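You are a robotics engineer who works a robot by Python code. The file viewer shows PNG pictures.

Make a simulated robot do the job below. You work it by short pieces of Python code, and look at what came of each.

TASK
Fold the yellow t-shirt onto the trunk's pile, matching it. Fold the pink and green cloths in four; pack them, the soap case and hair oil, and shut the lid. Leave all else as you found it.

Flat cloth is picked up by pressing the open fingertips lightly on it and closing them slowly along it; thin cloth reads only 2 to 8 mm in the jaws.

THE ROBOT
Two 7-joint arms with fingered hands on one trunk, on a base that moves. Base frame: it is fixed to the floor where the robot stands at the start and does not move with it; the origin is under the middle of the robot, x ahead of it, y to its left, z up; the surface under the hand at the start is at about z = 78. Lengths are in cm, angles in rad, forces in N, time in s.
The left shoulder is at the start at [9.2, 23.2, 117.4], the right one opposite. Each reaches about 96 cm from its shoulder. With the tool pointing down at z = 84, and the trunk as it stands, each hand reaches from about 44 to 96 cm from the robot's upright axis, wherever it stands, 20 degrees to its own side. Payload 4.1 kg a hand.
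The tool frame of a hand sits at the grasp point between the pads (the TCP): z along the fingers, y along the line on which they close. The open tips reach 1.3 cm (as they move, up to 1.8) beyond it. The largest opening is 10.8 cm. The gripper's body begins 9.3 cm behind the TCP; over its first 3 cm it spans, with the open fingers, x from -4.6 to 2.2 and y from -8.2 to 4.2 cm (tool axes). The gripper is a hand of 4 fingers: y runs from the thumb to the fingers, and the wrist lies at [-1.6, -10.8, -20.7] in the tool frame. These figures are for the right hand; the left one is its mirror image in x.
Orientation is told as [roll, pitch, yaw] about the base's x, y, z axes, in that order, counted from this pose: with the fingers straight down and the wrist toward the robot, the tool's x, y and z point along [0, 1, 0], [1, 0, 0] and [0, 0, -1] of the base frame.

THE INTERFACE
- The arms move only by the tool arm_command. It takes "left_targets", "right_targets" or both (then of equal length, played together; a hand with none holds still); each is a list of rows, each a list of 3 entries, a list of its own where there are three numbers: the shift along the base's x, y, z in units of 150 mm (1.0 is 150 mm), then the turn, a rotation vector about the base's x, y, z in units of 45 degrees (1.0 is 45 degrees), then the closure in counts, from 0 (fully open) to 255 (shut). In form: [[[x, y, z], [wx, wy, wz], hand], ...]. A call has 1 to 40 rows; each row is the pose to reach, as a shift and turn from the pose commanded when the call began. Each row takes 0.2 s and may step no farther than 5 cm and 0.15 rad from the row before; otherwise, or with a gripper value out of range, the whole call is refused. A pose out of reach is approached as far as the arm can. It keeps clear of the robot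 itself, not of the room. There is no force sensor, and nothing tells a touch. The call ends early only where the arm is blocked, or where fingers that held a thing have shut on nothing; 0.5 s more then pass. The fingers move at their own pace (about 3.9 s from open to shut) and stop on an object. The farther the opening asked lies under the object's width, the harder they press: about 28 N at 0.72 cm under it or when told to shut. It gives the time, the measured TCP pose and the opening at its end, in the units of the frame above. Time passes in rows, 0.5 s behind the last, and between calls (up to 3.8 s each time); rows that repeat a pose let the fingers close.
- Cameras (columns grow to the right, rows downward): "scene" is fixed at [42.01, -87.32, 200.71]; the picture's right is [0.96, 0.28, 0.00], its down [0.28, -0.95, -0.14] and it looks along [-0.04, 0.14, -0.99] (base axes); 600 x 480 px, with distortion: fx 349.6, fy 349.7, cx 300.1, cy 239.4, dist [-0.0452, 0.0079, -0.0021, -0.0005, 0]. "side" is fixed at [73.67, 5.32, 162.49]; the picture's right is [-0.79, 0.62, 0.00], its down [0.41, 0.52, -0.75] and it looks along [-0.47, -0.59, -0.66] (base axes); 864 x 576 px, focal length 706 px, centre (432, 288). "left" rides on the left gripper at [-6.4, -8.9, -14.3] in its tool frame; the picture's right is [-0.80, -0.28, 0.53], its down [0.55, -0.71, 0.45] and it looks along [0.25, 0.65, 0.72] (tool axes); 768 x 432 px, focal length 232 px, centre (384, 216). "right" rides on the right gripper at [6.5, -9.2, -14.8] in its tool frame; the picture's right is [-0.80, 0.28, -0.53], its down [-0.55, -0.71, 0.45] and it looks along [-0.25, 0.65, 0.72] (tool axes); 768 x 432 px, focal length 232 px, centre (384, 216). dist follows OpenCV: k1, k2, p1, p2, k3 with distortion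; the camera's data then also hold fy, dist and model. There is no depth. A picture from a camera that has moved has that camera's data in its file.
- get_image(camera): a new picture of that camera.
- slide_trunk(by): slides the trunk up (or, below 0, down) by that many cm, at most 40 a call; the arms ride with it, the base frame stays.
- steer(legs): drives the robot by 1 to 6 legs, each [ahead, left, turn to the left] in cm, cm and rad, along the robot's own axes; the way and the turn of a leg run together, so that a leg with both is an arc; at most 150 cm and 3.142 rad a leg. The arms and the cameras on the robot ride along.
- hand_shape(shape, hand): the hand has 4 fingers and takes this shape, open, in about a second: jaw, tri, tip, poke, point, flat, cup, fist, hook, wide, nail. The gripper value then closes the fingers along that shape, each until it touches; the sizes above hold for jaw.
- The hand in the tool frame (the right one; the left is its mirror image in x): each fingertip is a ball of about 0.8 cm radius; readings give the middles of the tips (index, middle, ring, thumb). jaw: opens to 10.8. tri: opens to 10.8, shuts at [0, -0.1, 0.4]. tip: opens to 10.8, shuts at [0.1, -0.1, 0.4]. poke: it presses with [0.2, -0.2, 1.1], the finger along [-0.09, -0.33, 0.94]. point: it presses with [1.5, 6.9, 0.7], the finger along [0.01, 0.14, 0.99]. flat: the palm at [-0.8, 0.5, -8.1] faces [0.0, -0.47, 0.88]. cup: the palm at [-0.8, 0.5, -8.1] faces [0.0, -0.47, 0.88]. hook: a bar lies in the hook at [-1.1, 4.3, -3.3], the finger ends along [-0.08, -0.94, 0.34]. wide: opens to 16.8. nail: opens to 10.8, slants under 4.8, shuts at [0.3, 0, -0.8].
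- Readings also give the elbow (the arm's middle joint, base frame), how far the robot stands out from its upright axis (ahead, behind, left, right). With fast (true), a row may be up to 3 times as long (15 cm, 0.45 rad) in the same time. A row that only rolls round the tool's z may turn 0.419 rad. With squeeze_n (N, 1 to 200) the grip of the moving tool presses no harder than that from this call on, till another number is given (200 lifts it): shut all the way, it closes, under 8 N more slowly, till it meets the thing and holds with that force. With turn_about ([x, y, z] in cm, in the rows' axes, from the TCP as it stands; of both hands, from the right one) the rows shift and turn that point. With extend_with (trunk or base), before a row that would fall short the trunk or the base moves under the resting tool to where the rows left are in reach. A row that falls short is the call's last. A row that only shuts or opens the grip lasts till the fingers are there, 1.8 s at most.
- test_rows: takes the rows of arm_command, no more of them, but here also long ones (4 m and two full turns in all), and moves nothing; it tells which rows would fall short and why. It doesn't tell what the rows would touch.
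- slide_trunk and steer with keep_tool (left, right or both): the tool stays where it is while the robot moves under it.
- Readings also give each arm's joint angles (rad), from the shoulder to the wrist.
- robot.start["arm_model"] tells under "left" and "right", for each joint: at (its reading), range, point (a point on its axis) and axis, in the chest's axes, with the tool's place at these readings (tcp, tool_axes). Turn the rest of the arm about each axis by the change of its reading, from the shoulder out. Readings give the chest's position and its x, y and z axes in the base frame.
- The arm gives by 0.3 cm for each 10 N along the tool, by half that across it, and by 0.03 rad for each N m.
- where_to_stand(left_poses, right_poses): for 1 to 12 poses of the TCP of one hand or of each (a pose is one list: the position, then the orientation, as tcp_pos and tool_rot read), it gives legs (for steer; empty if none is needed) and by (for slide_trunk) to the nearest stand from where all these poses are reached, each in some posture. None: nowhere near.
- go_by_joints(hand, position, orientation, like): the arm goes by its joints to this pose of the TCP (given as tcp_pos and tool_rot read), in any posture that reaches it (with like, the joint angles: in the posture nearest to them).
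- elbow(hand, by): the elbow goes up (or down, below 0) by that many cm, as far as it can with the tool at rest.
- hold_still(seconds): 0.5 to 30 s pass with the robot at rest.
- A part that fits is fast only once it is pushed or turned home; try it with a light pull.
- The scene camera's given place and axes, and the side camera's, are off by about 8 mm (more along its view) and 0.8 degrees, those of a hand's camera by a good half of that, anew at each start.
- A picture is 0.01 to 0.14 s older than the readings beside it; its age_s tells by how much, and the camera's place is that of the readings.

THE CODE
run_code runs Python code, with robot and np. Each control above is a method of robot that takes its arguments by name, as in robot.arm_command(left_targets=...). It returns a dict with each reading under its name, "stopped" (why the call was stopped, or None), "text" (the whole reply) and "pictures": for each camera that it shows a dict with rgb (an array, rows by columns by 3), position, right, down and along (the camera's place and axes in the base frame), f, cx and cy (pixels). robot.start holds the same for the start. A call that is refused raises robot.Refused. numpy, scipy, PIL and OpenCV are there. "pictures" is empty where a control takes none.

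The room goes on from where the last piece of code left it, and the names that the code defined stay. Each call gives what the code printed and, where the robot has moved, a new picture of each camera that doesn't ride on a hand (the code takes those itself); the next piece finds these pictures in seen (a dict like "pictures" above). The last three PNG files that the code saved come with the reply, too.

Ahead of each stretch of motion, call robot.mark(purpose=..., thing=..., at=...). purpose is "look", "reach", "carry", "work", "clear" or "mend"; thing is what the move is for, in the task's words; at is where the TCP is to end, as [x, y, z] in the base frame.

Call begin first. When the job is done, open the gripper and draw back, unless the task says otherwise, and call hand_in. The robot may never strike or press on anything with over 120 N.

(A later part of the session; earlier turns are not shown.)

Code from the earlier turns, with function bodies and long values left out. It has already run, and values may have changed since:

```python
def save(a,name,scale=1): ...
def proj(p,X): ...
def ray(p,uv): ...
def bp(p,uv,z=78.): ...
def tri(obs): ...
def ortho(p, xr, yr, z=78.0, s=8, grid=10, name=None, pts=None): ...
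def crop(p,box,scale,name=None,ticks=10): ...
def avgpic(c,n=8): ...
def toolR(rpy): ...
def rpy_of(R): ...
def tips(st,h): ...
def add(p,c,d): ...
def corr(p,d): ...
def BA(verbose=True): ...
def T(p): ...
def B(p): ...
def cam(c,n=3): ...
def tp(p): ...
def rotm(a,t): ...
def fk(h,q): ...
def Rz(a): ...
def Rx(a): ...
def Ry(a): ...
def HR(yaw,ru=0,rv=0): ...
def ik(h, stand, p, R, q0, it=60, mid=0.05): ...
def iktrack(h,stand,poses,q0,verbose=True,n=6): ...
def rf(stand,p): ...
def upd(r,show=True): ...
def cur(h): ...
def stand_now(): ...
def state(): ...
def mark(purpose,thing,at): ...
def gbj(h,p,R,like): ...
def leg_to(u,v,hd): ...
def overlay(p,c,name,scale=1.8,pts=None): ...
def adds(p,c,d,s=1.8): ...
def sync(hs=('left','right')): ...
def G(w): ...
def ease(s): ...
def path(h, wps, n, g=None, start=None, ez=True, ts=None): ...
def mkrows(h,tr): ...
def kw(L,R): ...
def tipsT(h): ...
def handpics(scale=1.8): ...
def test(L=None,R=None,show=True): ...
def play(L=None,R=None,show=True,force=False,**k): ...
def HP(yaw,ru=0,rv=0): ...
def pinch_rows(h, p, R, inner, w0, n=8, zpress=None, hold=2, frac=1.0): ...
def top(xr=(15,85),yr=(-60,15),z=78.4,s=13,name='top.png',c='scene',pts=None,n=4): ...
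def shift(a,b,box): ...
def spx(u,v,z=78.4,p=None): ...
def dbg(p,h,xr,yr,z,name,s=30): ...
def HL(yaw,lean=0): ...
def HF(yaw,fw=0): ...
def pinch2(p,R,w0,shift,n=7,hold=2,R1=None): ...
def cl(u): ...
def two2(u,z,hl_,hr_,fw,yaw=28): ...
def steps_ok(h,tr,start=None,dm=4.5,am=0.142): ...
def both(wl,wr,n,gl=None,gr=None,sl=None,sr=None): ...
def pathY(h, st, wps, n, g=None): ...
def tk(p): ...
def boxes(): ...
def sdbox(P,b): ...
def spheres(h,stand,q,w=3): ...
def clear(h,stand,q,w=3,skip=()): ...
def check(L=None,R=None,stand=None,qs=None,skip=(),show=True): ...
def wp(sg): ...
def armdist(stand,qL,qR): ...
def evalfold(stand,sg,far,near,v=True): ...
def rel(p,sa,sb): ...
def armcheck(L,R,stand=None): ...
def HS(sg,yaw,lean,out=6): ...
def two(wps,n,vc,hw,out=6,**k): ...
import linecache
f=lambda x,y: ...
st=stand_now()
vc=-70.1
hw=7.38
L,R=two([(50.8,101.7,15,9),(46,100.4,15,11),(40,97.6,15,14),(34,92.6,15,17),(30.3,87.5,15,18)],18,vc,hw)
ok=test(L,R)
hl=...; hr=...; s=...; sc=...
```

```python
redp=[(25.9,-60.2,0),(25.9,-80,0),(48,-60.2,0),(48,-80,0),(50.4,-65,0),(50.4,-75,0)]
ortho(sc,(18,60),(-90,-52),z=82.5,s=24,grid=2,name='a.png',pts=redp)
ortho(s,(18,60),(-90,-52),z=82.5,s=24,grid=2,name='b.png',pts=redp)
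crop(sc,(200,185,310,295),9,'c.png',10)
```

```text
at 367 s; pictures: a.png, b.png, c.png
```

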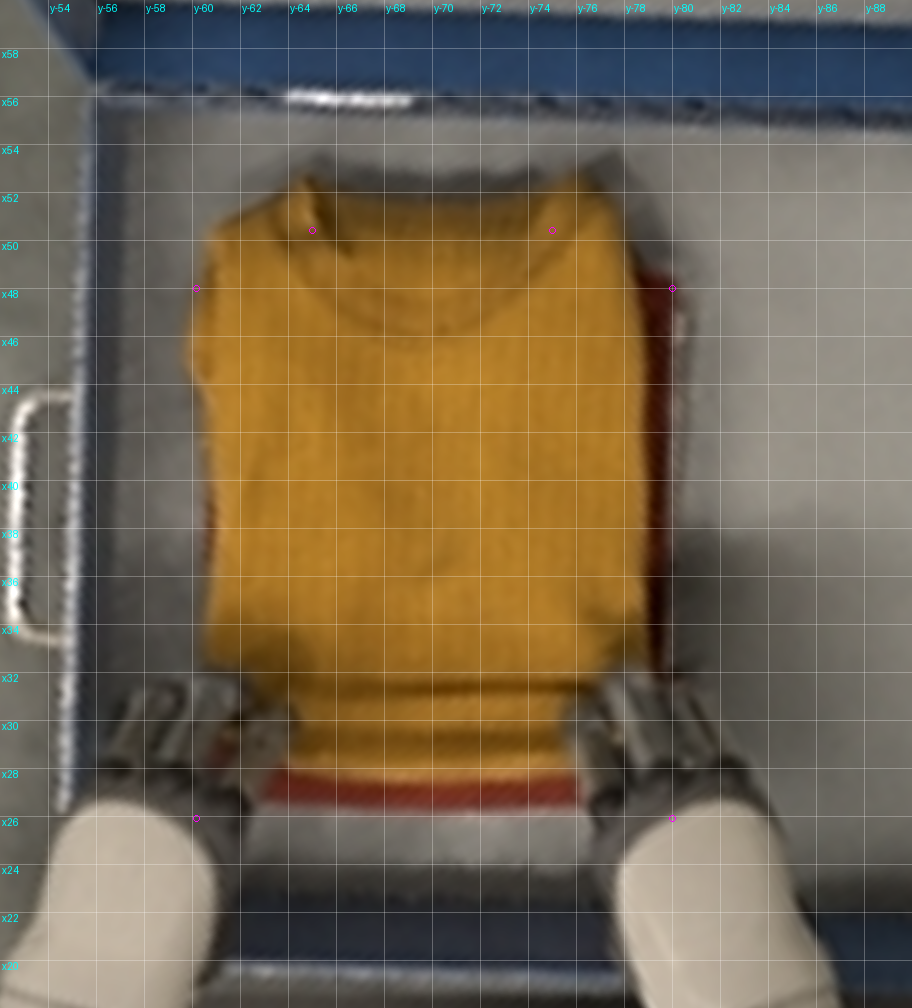

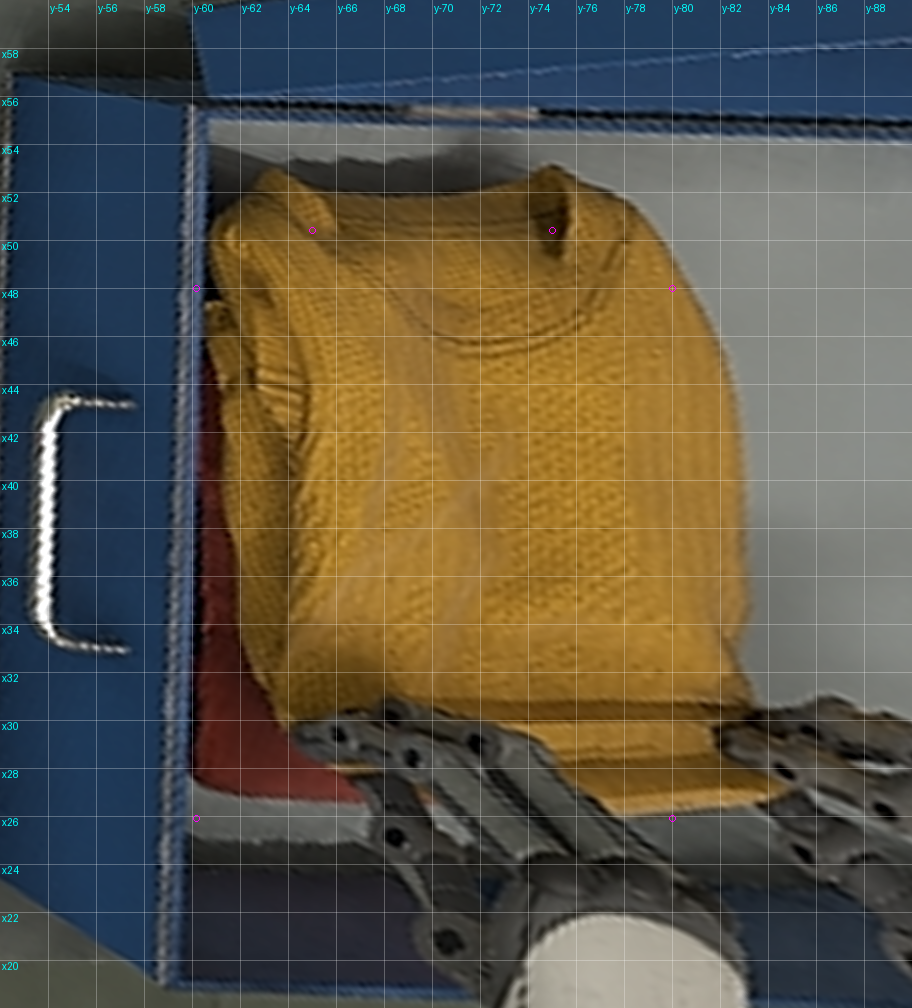

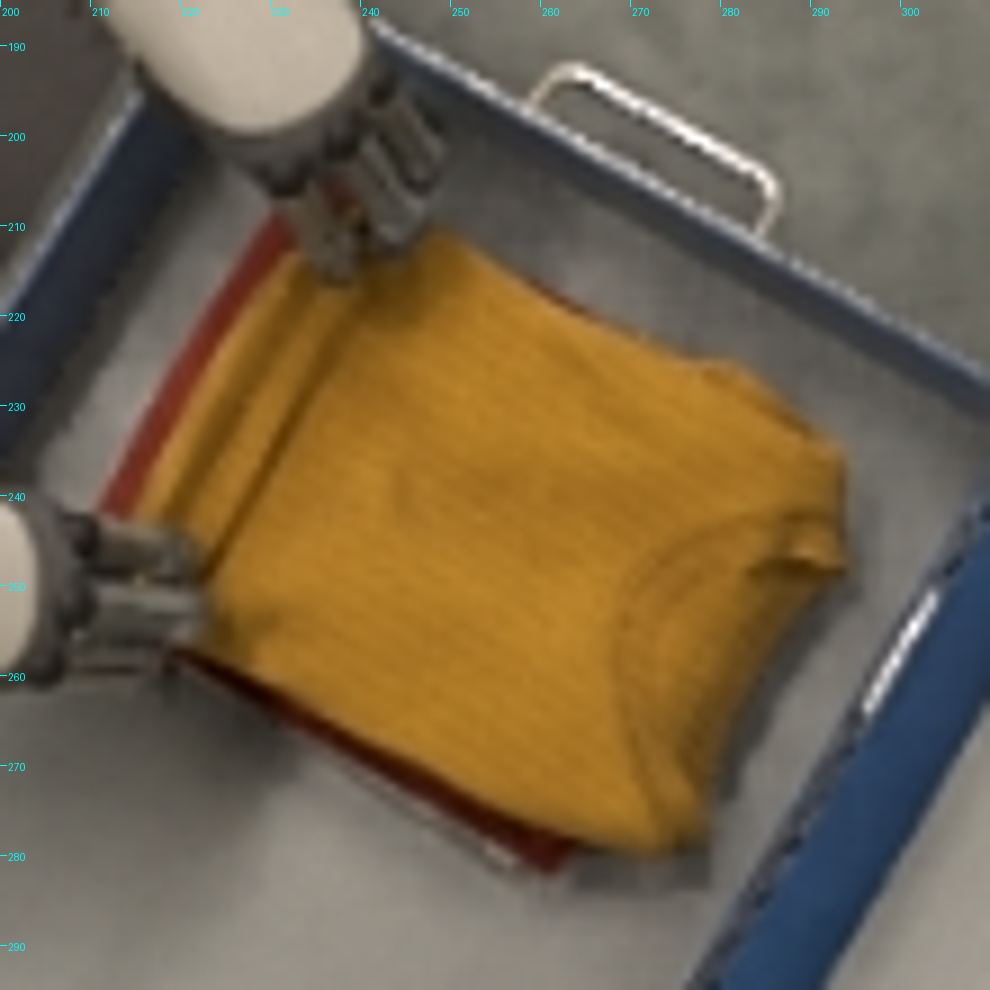

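```python
L,R=two([(28.8,86.4,15,18),(28.0,84.7,15,18)],6,vc-.15,hw+.15)
ok=test(L,R); check(L,R); armcheck(L,R)
if ok:
    play(L,R)
    hl,hr=handpics()
    sc=tp(cam('scene',8)); ortho(sc,(18,60),(-90,-52),z=82.5,s=24,grid=2,name='a.png',pts=redp)
```

```text
TEST: every row is in reach
 check left (2.0, 'thumb', 'front', 5) min|q6| 0.72 end q [-0.11  0.63 -0.98  2.01 -0.6  -0.72  1.21] elb [-11. -31. 104.] err 0.0
 check right (2.5, 'thumb', 'front', 5) min|q6| 1.18 end q [ 0.28  0.63 -1.49  1.96 -0.71 -1.18  1.71] elb [   8. -118.  105.] err 0.0
 arms (6.8, 'cam', 'cam', 0)
t 369.5 stopped None stand [-12.72 -75.47   3.39 136.13]
  left [ 27.96 -62.79  84.83] rpy [ -6.1 -19.6 -13. ] w 0.25 q [-0.09  0.63 -0.99  2.   -0.6  -0.73  1.21] elb [-11. -31. 104.]
  right [ 27.94 -77.72  84.76] rpy [  6.1 -19.7  13.2] w 0.42 q [ 0.29  0.65 -1.5   1.97 -0.71 -1.18  1.72] elb [   8. -118.  105.]
   left meas-cmd [-0.04 -0.07  0.13] tips [[-1.04, 1.02, 0.47], [1.06, 1.15, 0.47], [2.83, 0.31, 0.13], [-0.15, -0.61, 0.2]]
   right meas-cmd [-0.06  0.06  0.06] tips [[0.79, 1.23, 0.48], [-0.9, 1.22, 0.53], [-2.69, 0.38, 0.12], [0.16, -0.64, 0.21]]
at 372 s; pictures: scene, side, hl.png, hr.png, a.png
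```

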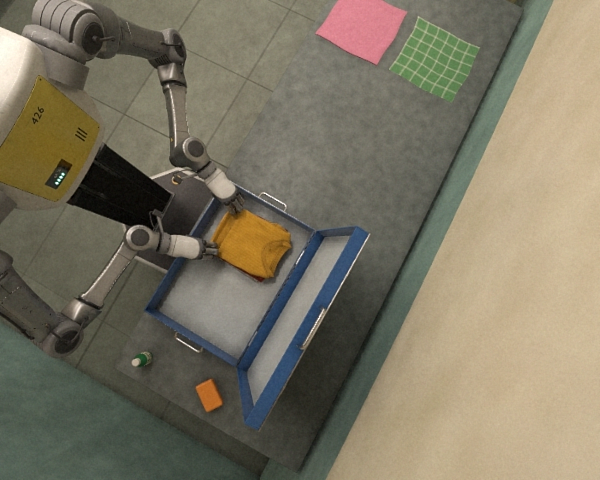

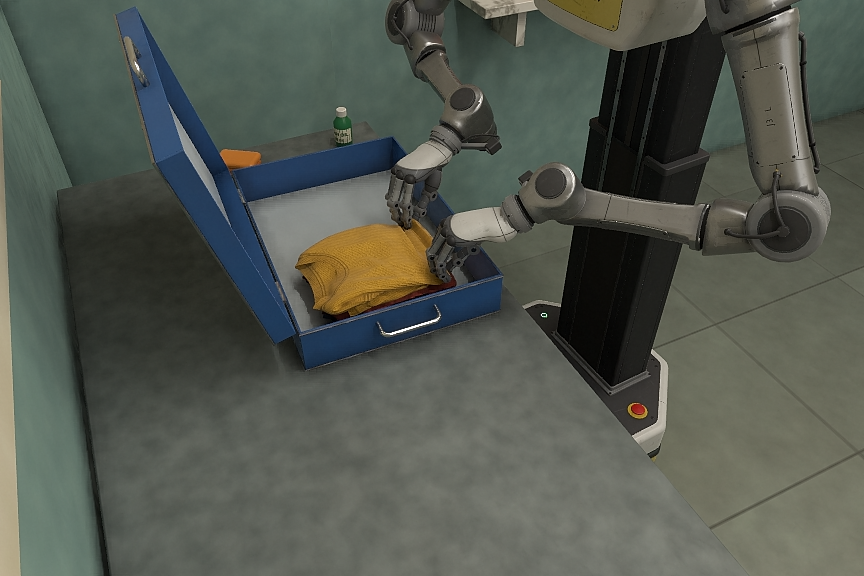

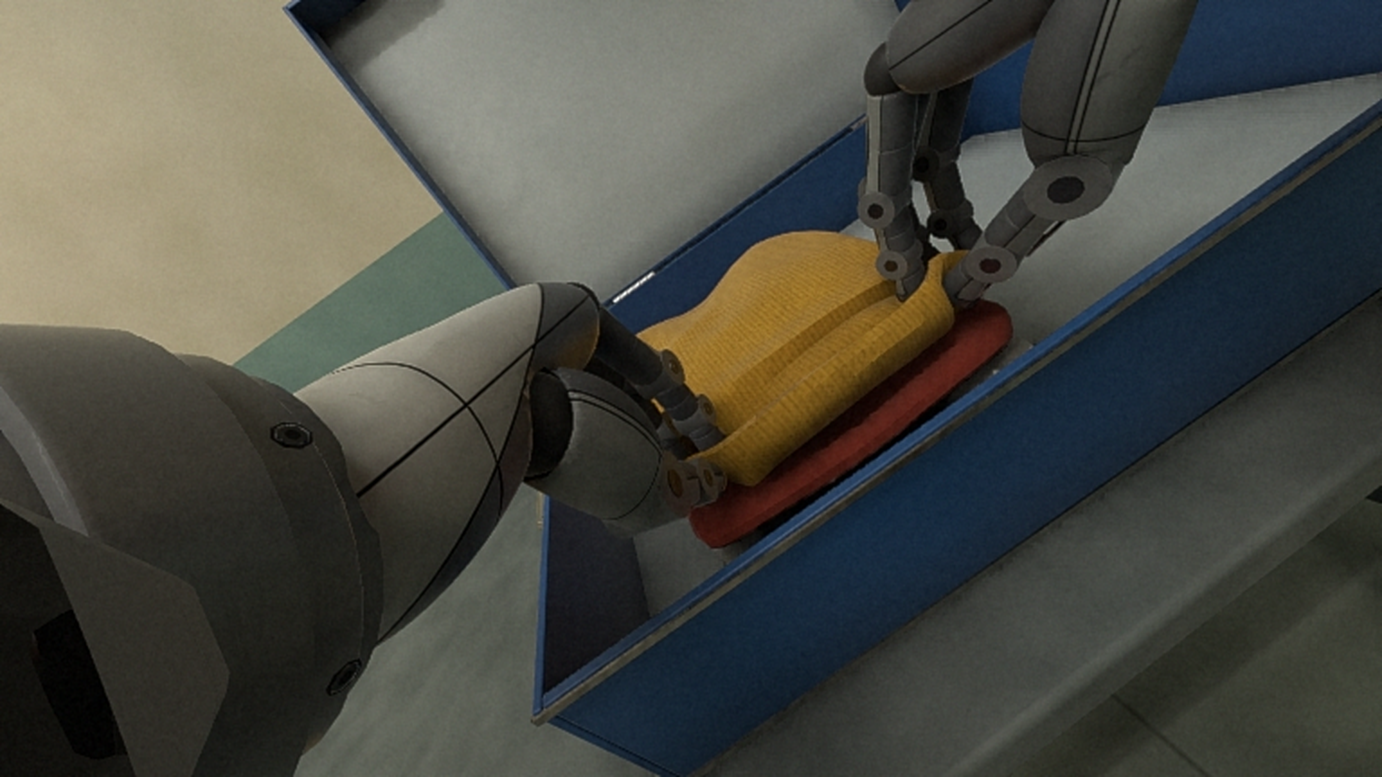

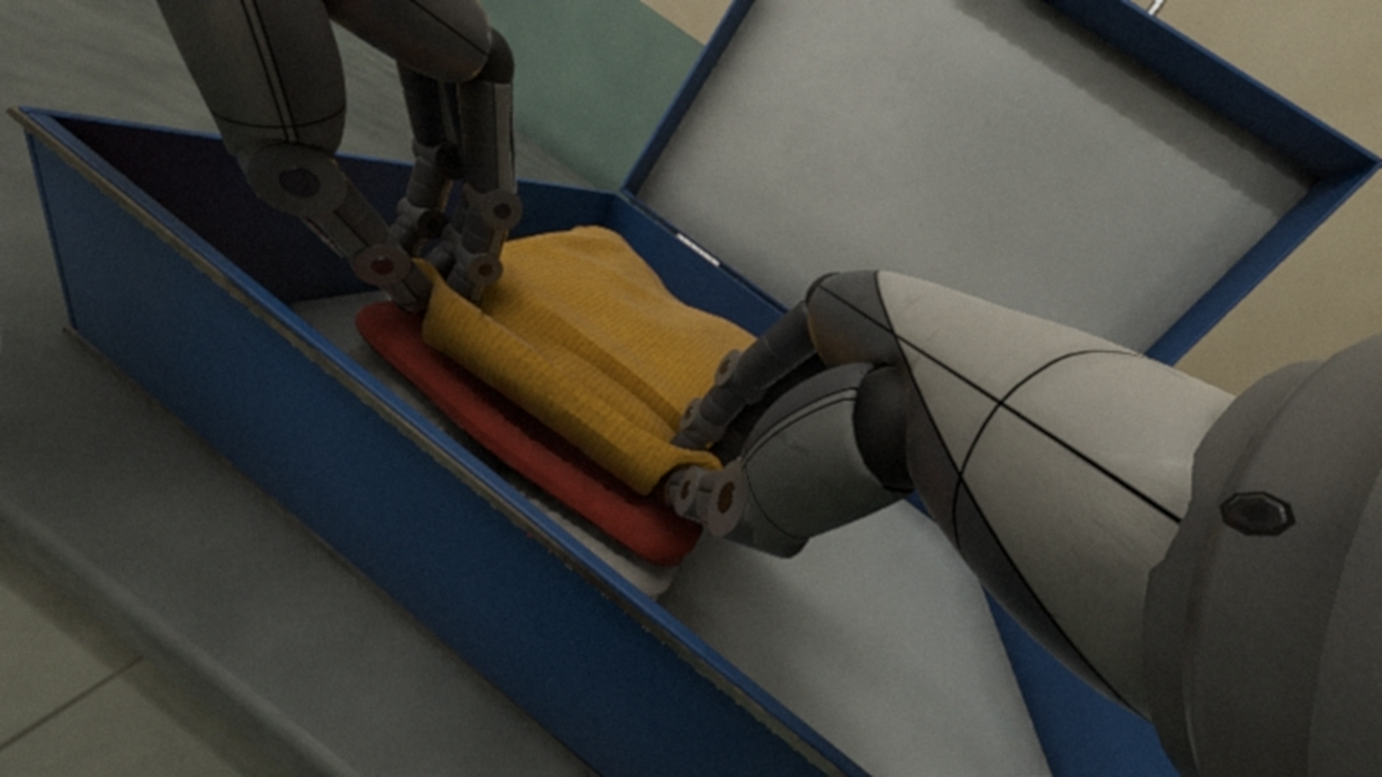

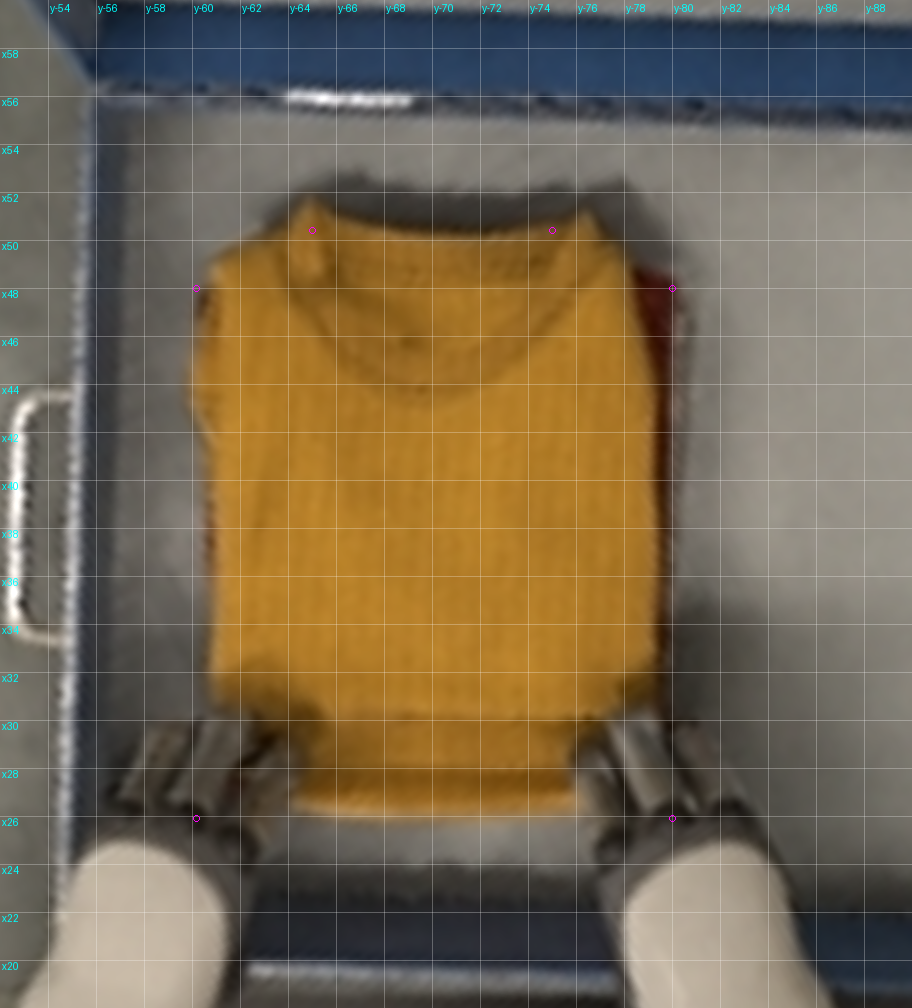

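```python
mark('clear','yellow t-shirt',(30,-70.1,96))
L1,R1=two([(27.8,85.3,15,17)],5,vc-.15,hw+.3,gl=lambda x:G(2.2*min(1,x*1.3)),gr=lambda x:G(2.2*min(1,x*1.3)))
L2,R2=two([(27.6,88.5,15,15,hw+.6),(28.5,96,15,12,hw+3)],7,vc-.15,hw,gl=G(2.4),gr=G(2.4),sl=L1[-1][:2],sr=R1[-1][:2])
L,R=L1+L2,R1+R2
ok=test(L,R); check(L,R); armcheck(L,R)
if ok:
    play(L,R)
    hl,hr=handpics()
    sc=tp(cam('scene',8)); ortho(sc,(18,60),(-90,-52),z=82.5,s=24,grid=2,name='a.png',pts=redp)
    s=tp(cam('side',6)); crop(s,(240,120,520,380),4,'b.png',20)
```

```text
TEST: every row is in reach
 check left (1.3, 'thumb', 'front', 3) min|q6| 0.73 end q [ 0.07  0.82 -1.01  2.4  -0.22 -1.1   1.09] elb [ -4. -25. 108.] err 0.0
 check right (1.9, 'thumb', 'front', 3) min|q6| 1.19 end q [ 0.38  0.74 -1.41  2.37 -0.39 -1.42  1.48] elb [  12. -121.  109.] err 0.0
 arms (7.0, 'cam', 'cam', 0)
t 375.5 stopped None stand [-12.73 -75.47   3.39 136.08]
  left [ 28.5  -59.91  96.04] rpy [ -5.8 -13.6 -13.6] w 2.33 q [ 0.08  0.8  -1.01  2.4  -0.22 -1.12  1.08] elb [ -4. -25. 108.]
  right [ 28.47 -80.68  96.02] rpy [  5.7 -13.6  13.7] w 2.39 q [ 0.4   0.76 -1.43  2.38 -0.39 -1.43  1.5 ] elb [  12. -121.  109.]
   left meas-cmd [ 0.   -0.04  0.04] tips [[-0.84, 2.01, 0.38], [0.98, 2.04, 0.36], [2.79, 1.99, 0.03], [0.08, -1.99, 0.32]]
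   right meas-cmd [-0.03 -0.05  0.02] tips [[0.91, 2.06, 0.49], [-1.01, 1.87, 0.39], [-2.72, 2.02, 0.14], [-0.09, -2.07, 0.28]]
at 376 s; pictures: scene, side, hr.png, a.png, b.png
```

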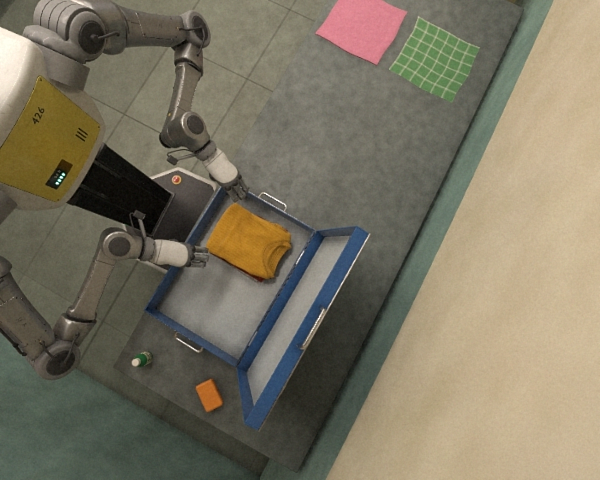

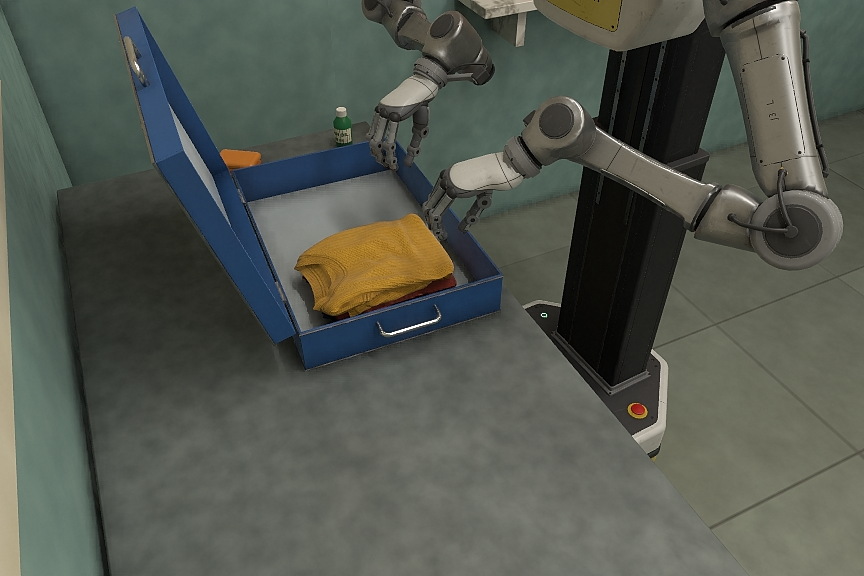

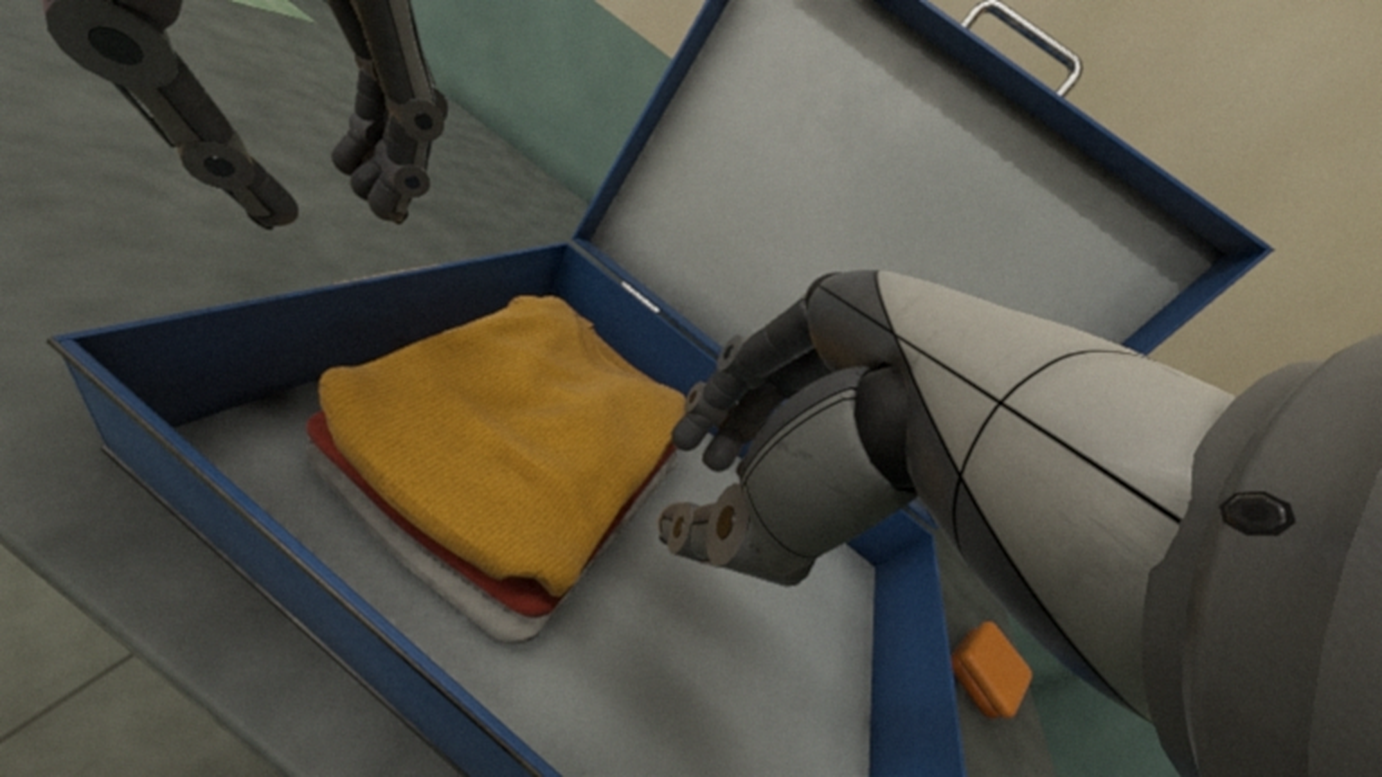

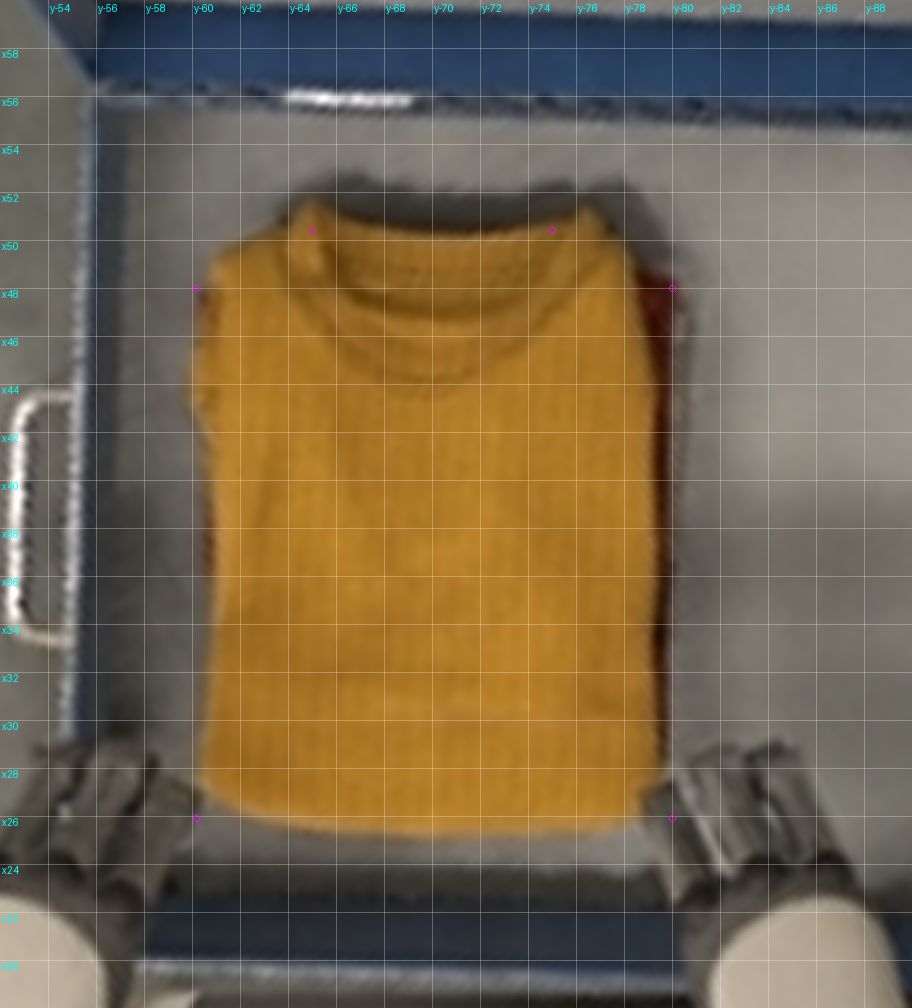

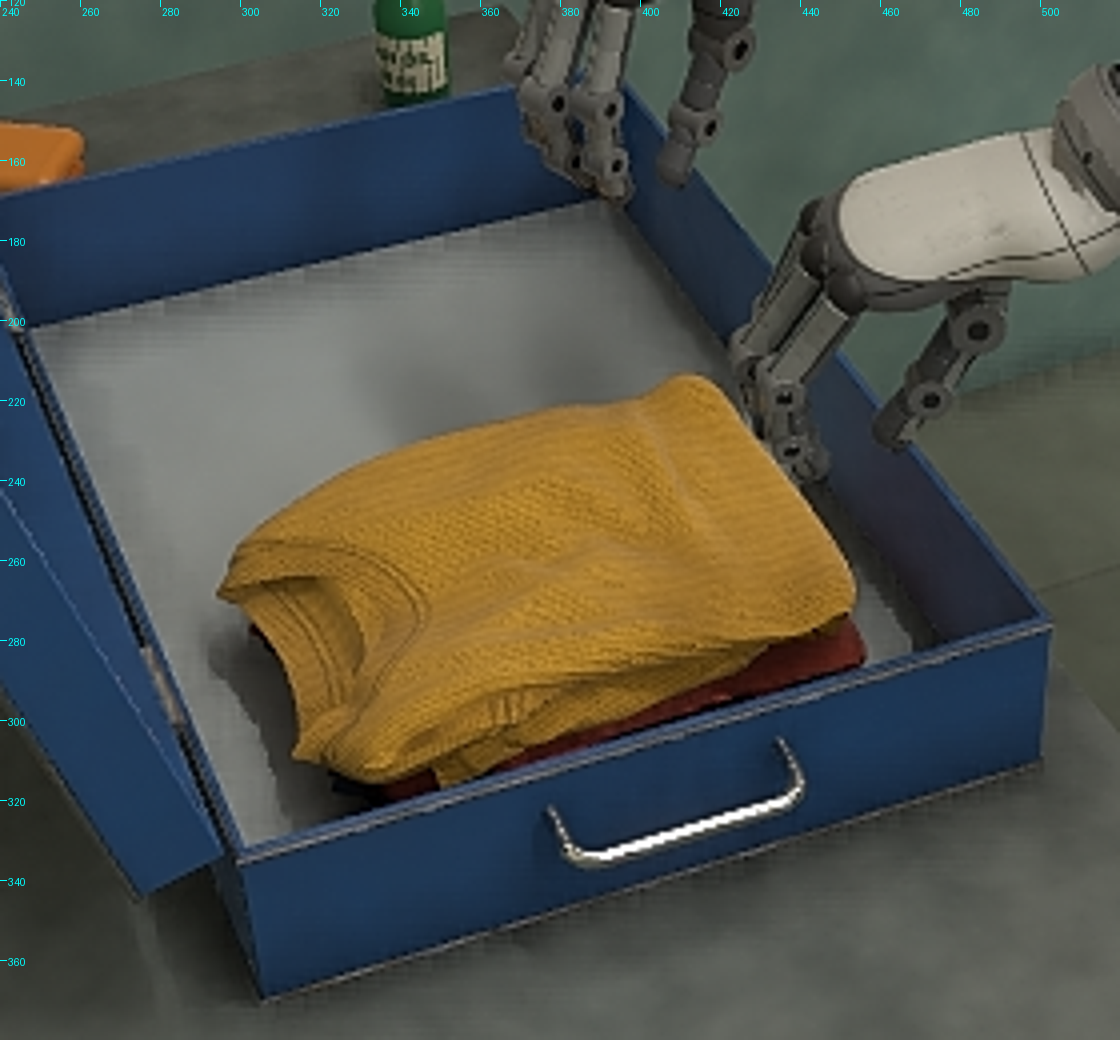

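```python
save(hl['rgb'],'hl.png',1.8)
s=tp(cam('side',8)); sc=tp(cam('scene',10))
# collar front seam: scene ortho point -> pixel
px=proj(sc,[(43.7,-69.6,82.5)])[0]; print(tri([(sc,px),(s,(240+430/4,120+608/4))]))
px=proj(sc,[(51.6,-64.9,82.5)])[0]; print(tri([(sc,px),(s,(240+293/4,120+757/4))]))
px=proj(sc,[(51.4,-76.4,82.5)])[0]; print(tri([(sc,px),(s,(240+217/4,120+595/4))]))
ortho(sc,(14,86),(6,50),z=78.2,s=16,grid=5,name='a.png')
ortho(sc,(14,62),(-132,-76),z=78.4,s=18,grid=2,name='b.png')
```

```text
(array([ 43.83, -69.67,  84.16]), [0.10595217806639767, 0.10595217806639276])
(array([ 51.63, -64.91,  82.56]), [0.025590269513895165, 0.02559026951389859])
(array([ 51.41, -76.4 ,  82.59]), [0.00028053016783805706, 0.00028053016783927733])
at 376 s; pictures: hl.png, a.png, b.png
```

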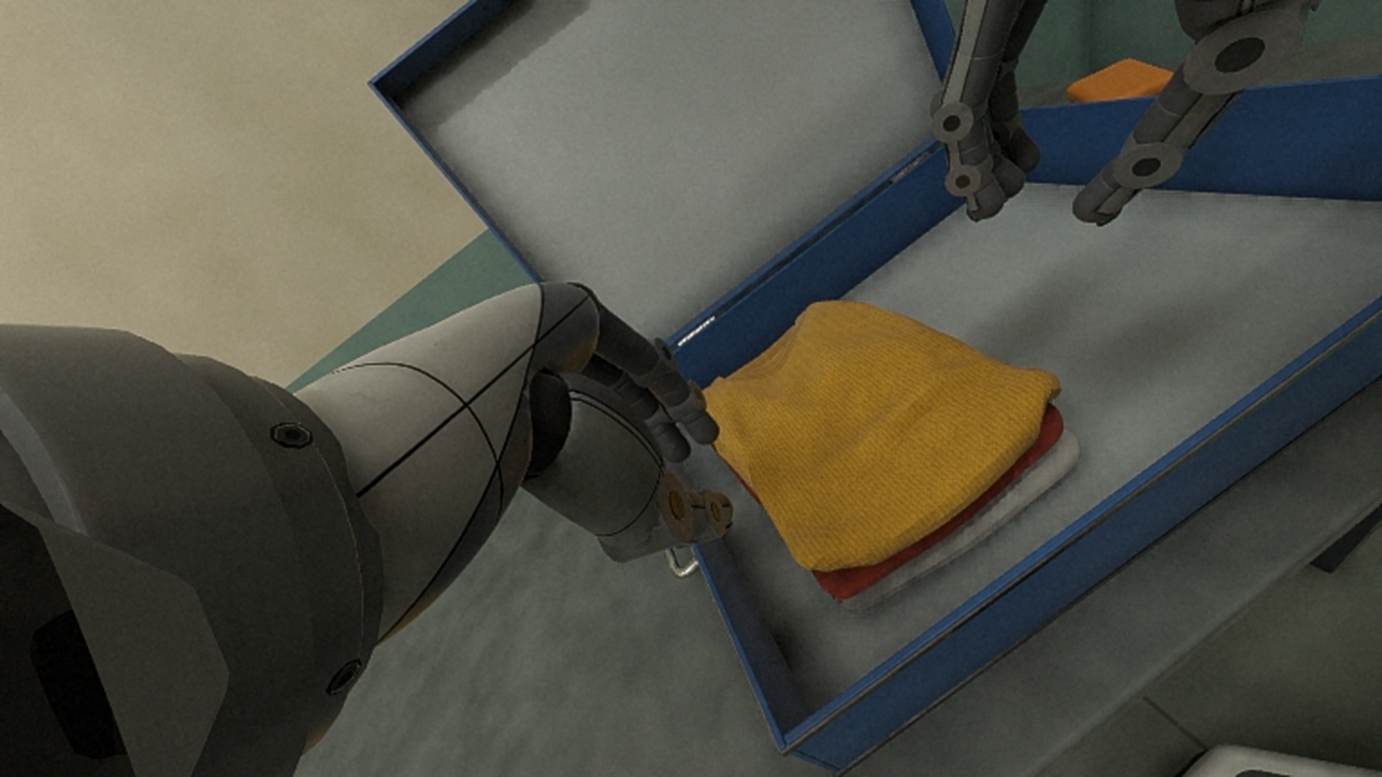

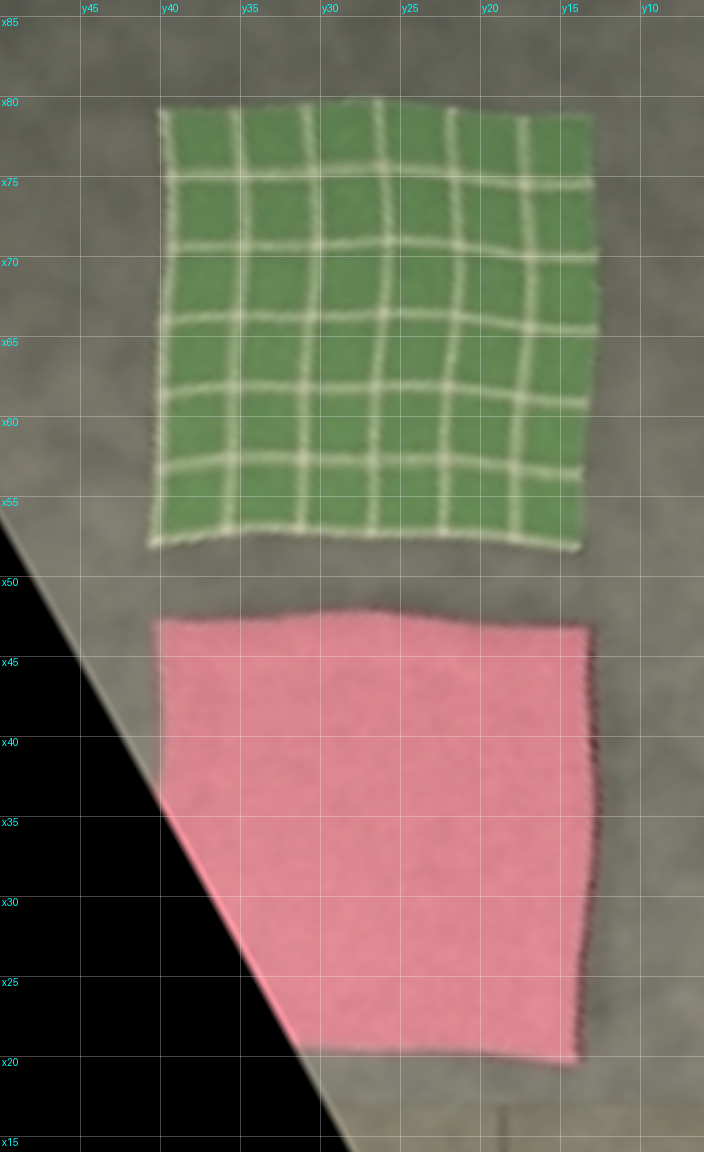

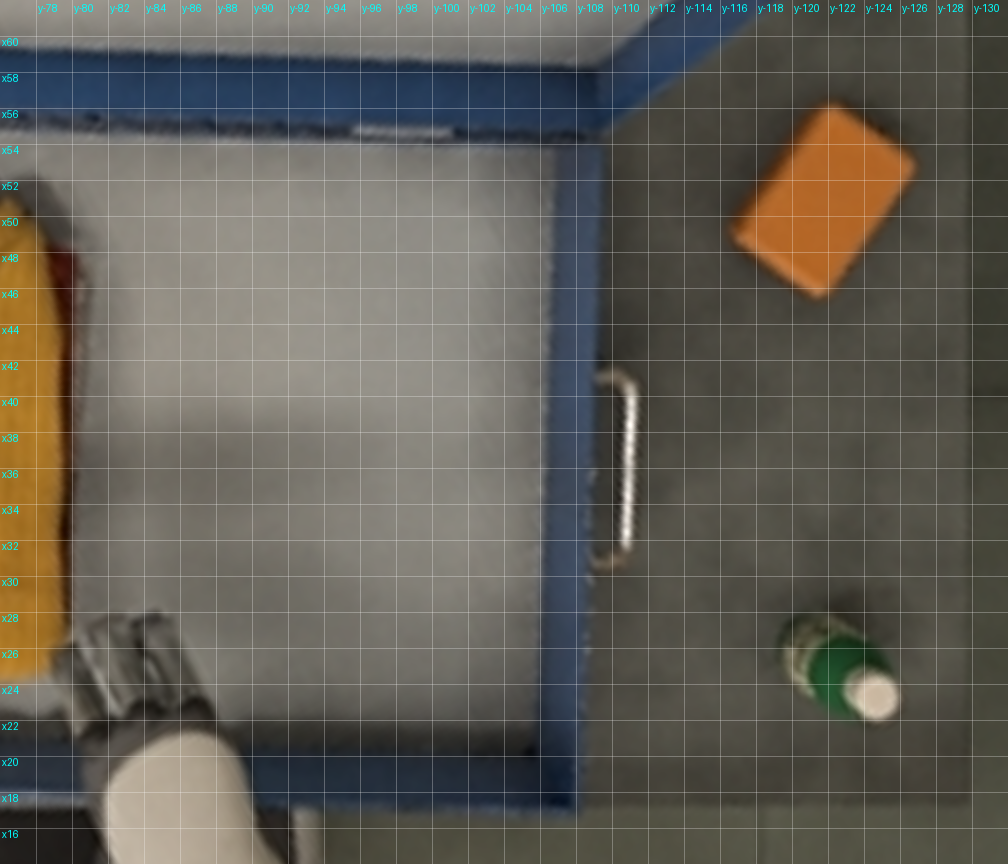

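```python
ks=sorted([int(k[4:]) for k in linecache.cache if k.startswith('code') and k[4:].isdigit()]); print(ks[-3:])
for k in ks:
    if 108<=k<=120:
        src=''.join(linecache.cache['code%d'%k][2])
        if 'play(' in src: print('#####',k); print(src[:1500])
```

```text
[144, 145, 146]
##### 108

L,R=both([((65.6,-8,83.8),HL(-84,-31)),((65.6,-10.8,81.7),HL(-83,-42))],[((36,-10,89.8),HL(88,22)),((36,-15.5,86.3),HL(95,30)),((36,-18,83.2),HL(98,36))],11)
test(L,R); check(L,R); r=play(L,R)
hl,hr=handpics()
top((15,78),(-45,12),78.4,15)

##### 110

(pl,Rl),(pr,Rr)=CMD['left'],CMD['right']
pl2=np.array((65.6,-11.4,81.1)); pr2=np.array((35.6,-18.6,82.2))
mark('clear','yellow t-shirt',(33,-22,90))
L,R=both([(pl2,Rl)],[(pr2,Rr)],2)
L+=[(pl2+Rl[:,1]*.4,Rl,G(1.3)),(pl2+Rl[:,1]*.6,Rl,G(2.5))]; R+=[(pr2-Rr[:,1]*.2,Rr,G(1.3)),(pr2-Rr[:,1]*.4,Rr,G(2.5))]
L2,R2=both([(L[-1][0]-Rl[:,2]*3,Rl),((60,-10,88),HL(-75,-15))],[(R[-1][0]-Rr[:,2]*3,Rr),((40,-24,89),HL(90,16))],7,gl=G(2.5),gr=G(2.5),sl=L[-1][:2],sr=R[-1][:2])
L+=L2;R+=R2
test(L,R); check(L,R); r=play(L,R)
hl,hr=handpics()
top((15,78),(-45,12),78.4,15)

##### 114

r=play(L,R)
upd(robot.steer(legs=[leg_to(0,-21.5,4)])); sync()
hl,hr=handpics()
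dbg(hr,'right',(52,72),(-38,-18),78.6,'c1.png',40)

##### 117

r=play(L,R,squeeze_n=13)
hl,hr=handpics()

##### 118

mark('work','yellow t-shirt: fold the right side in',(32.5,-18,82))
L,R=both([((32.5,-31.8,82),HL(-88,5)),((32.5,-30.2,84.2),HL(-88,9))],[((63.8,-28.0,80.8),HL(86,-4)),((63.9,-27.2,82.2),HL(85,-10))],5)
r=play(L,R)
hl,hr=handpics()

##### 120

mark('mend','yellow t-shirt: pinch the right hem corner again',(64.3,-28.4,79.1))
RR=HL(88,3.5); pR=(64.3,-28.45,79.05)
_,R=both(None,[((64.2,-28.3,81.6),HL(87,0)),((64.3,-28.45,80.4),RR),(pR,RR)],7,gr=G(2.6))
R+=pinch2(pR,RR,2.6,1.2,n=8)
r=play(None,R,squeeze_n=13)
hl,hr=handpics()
at 376 s; pictures: none, as the robot has not moved
```

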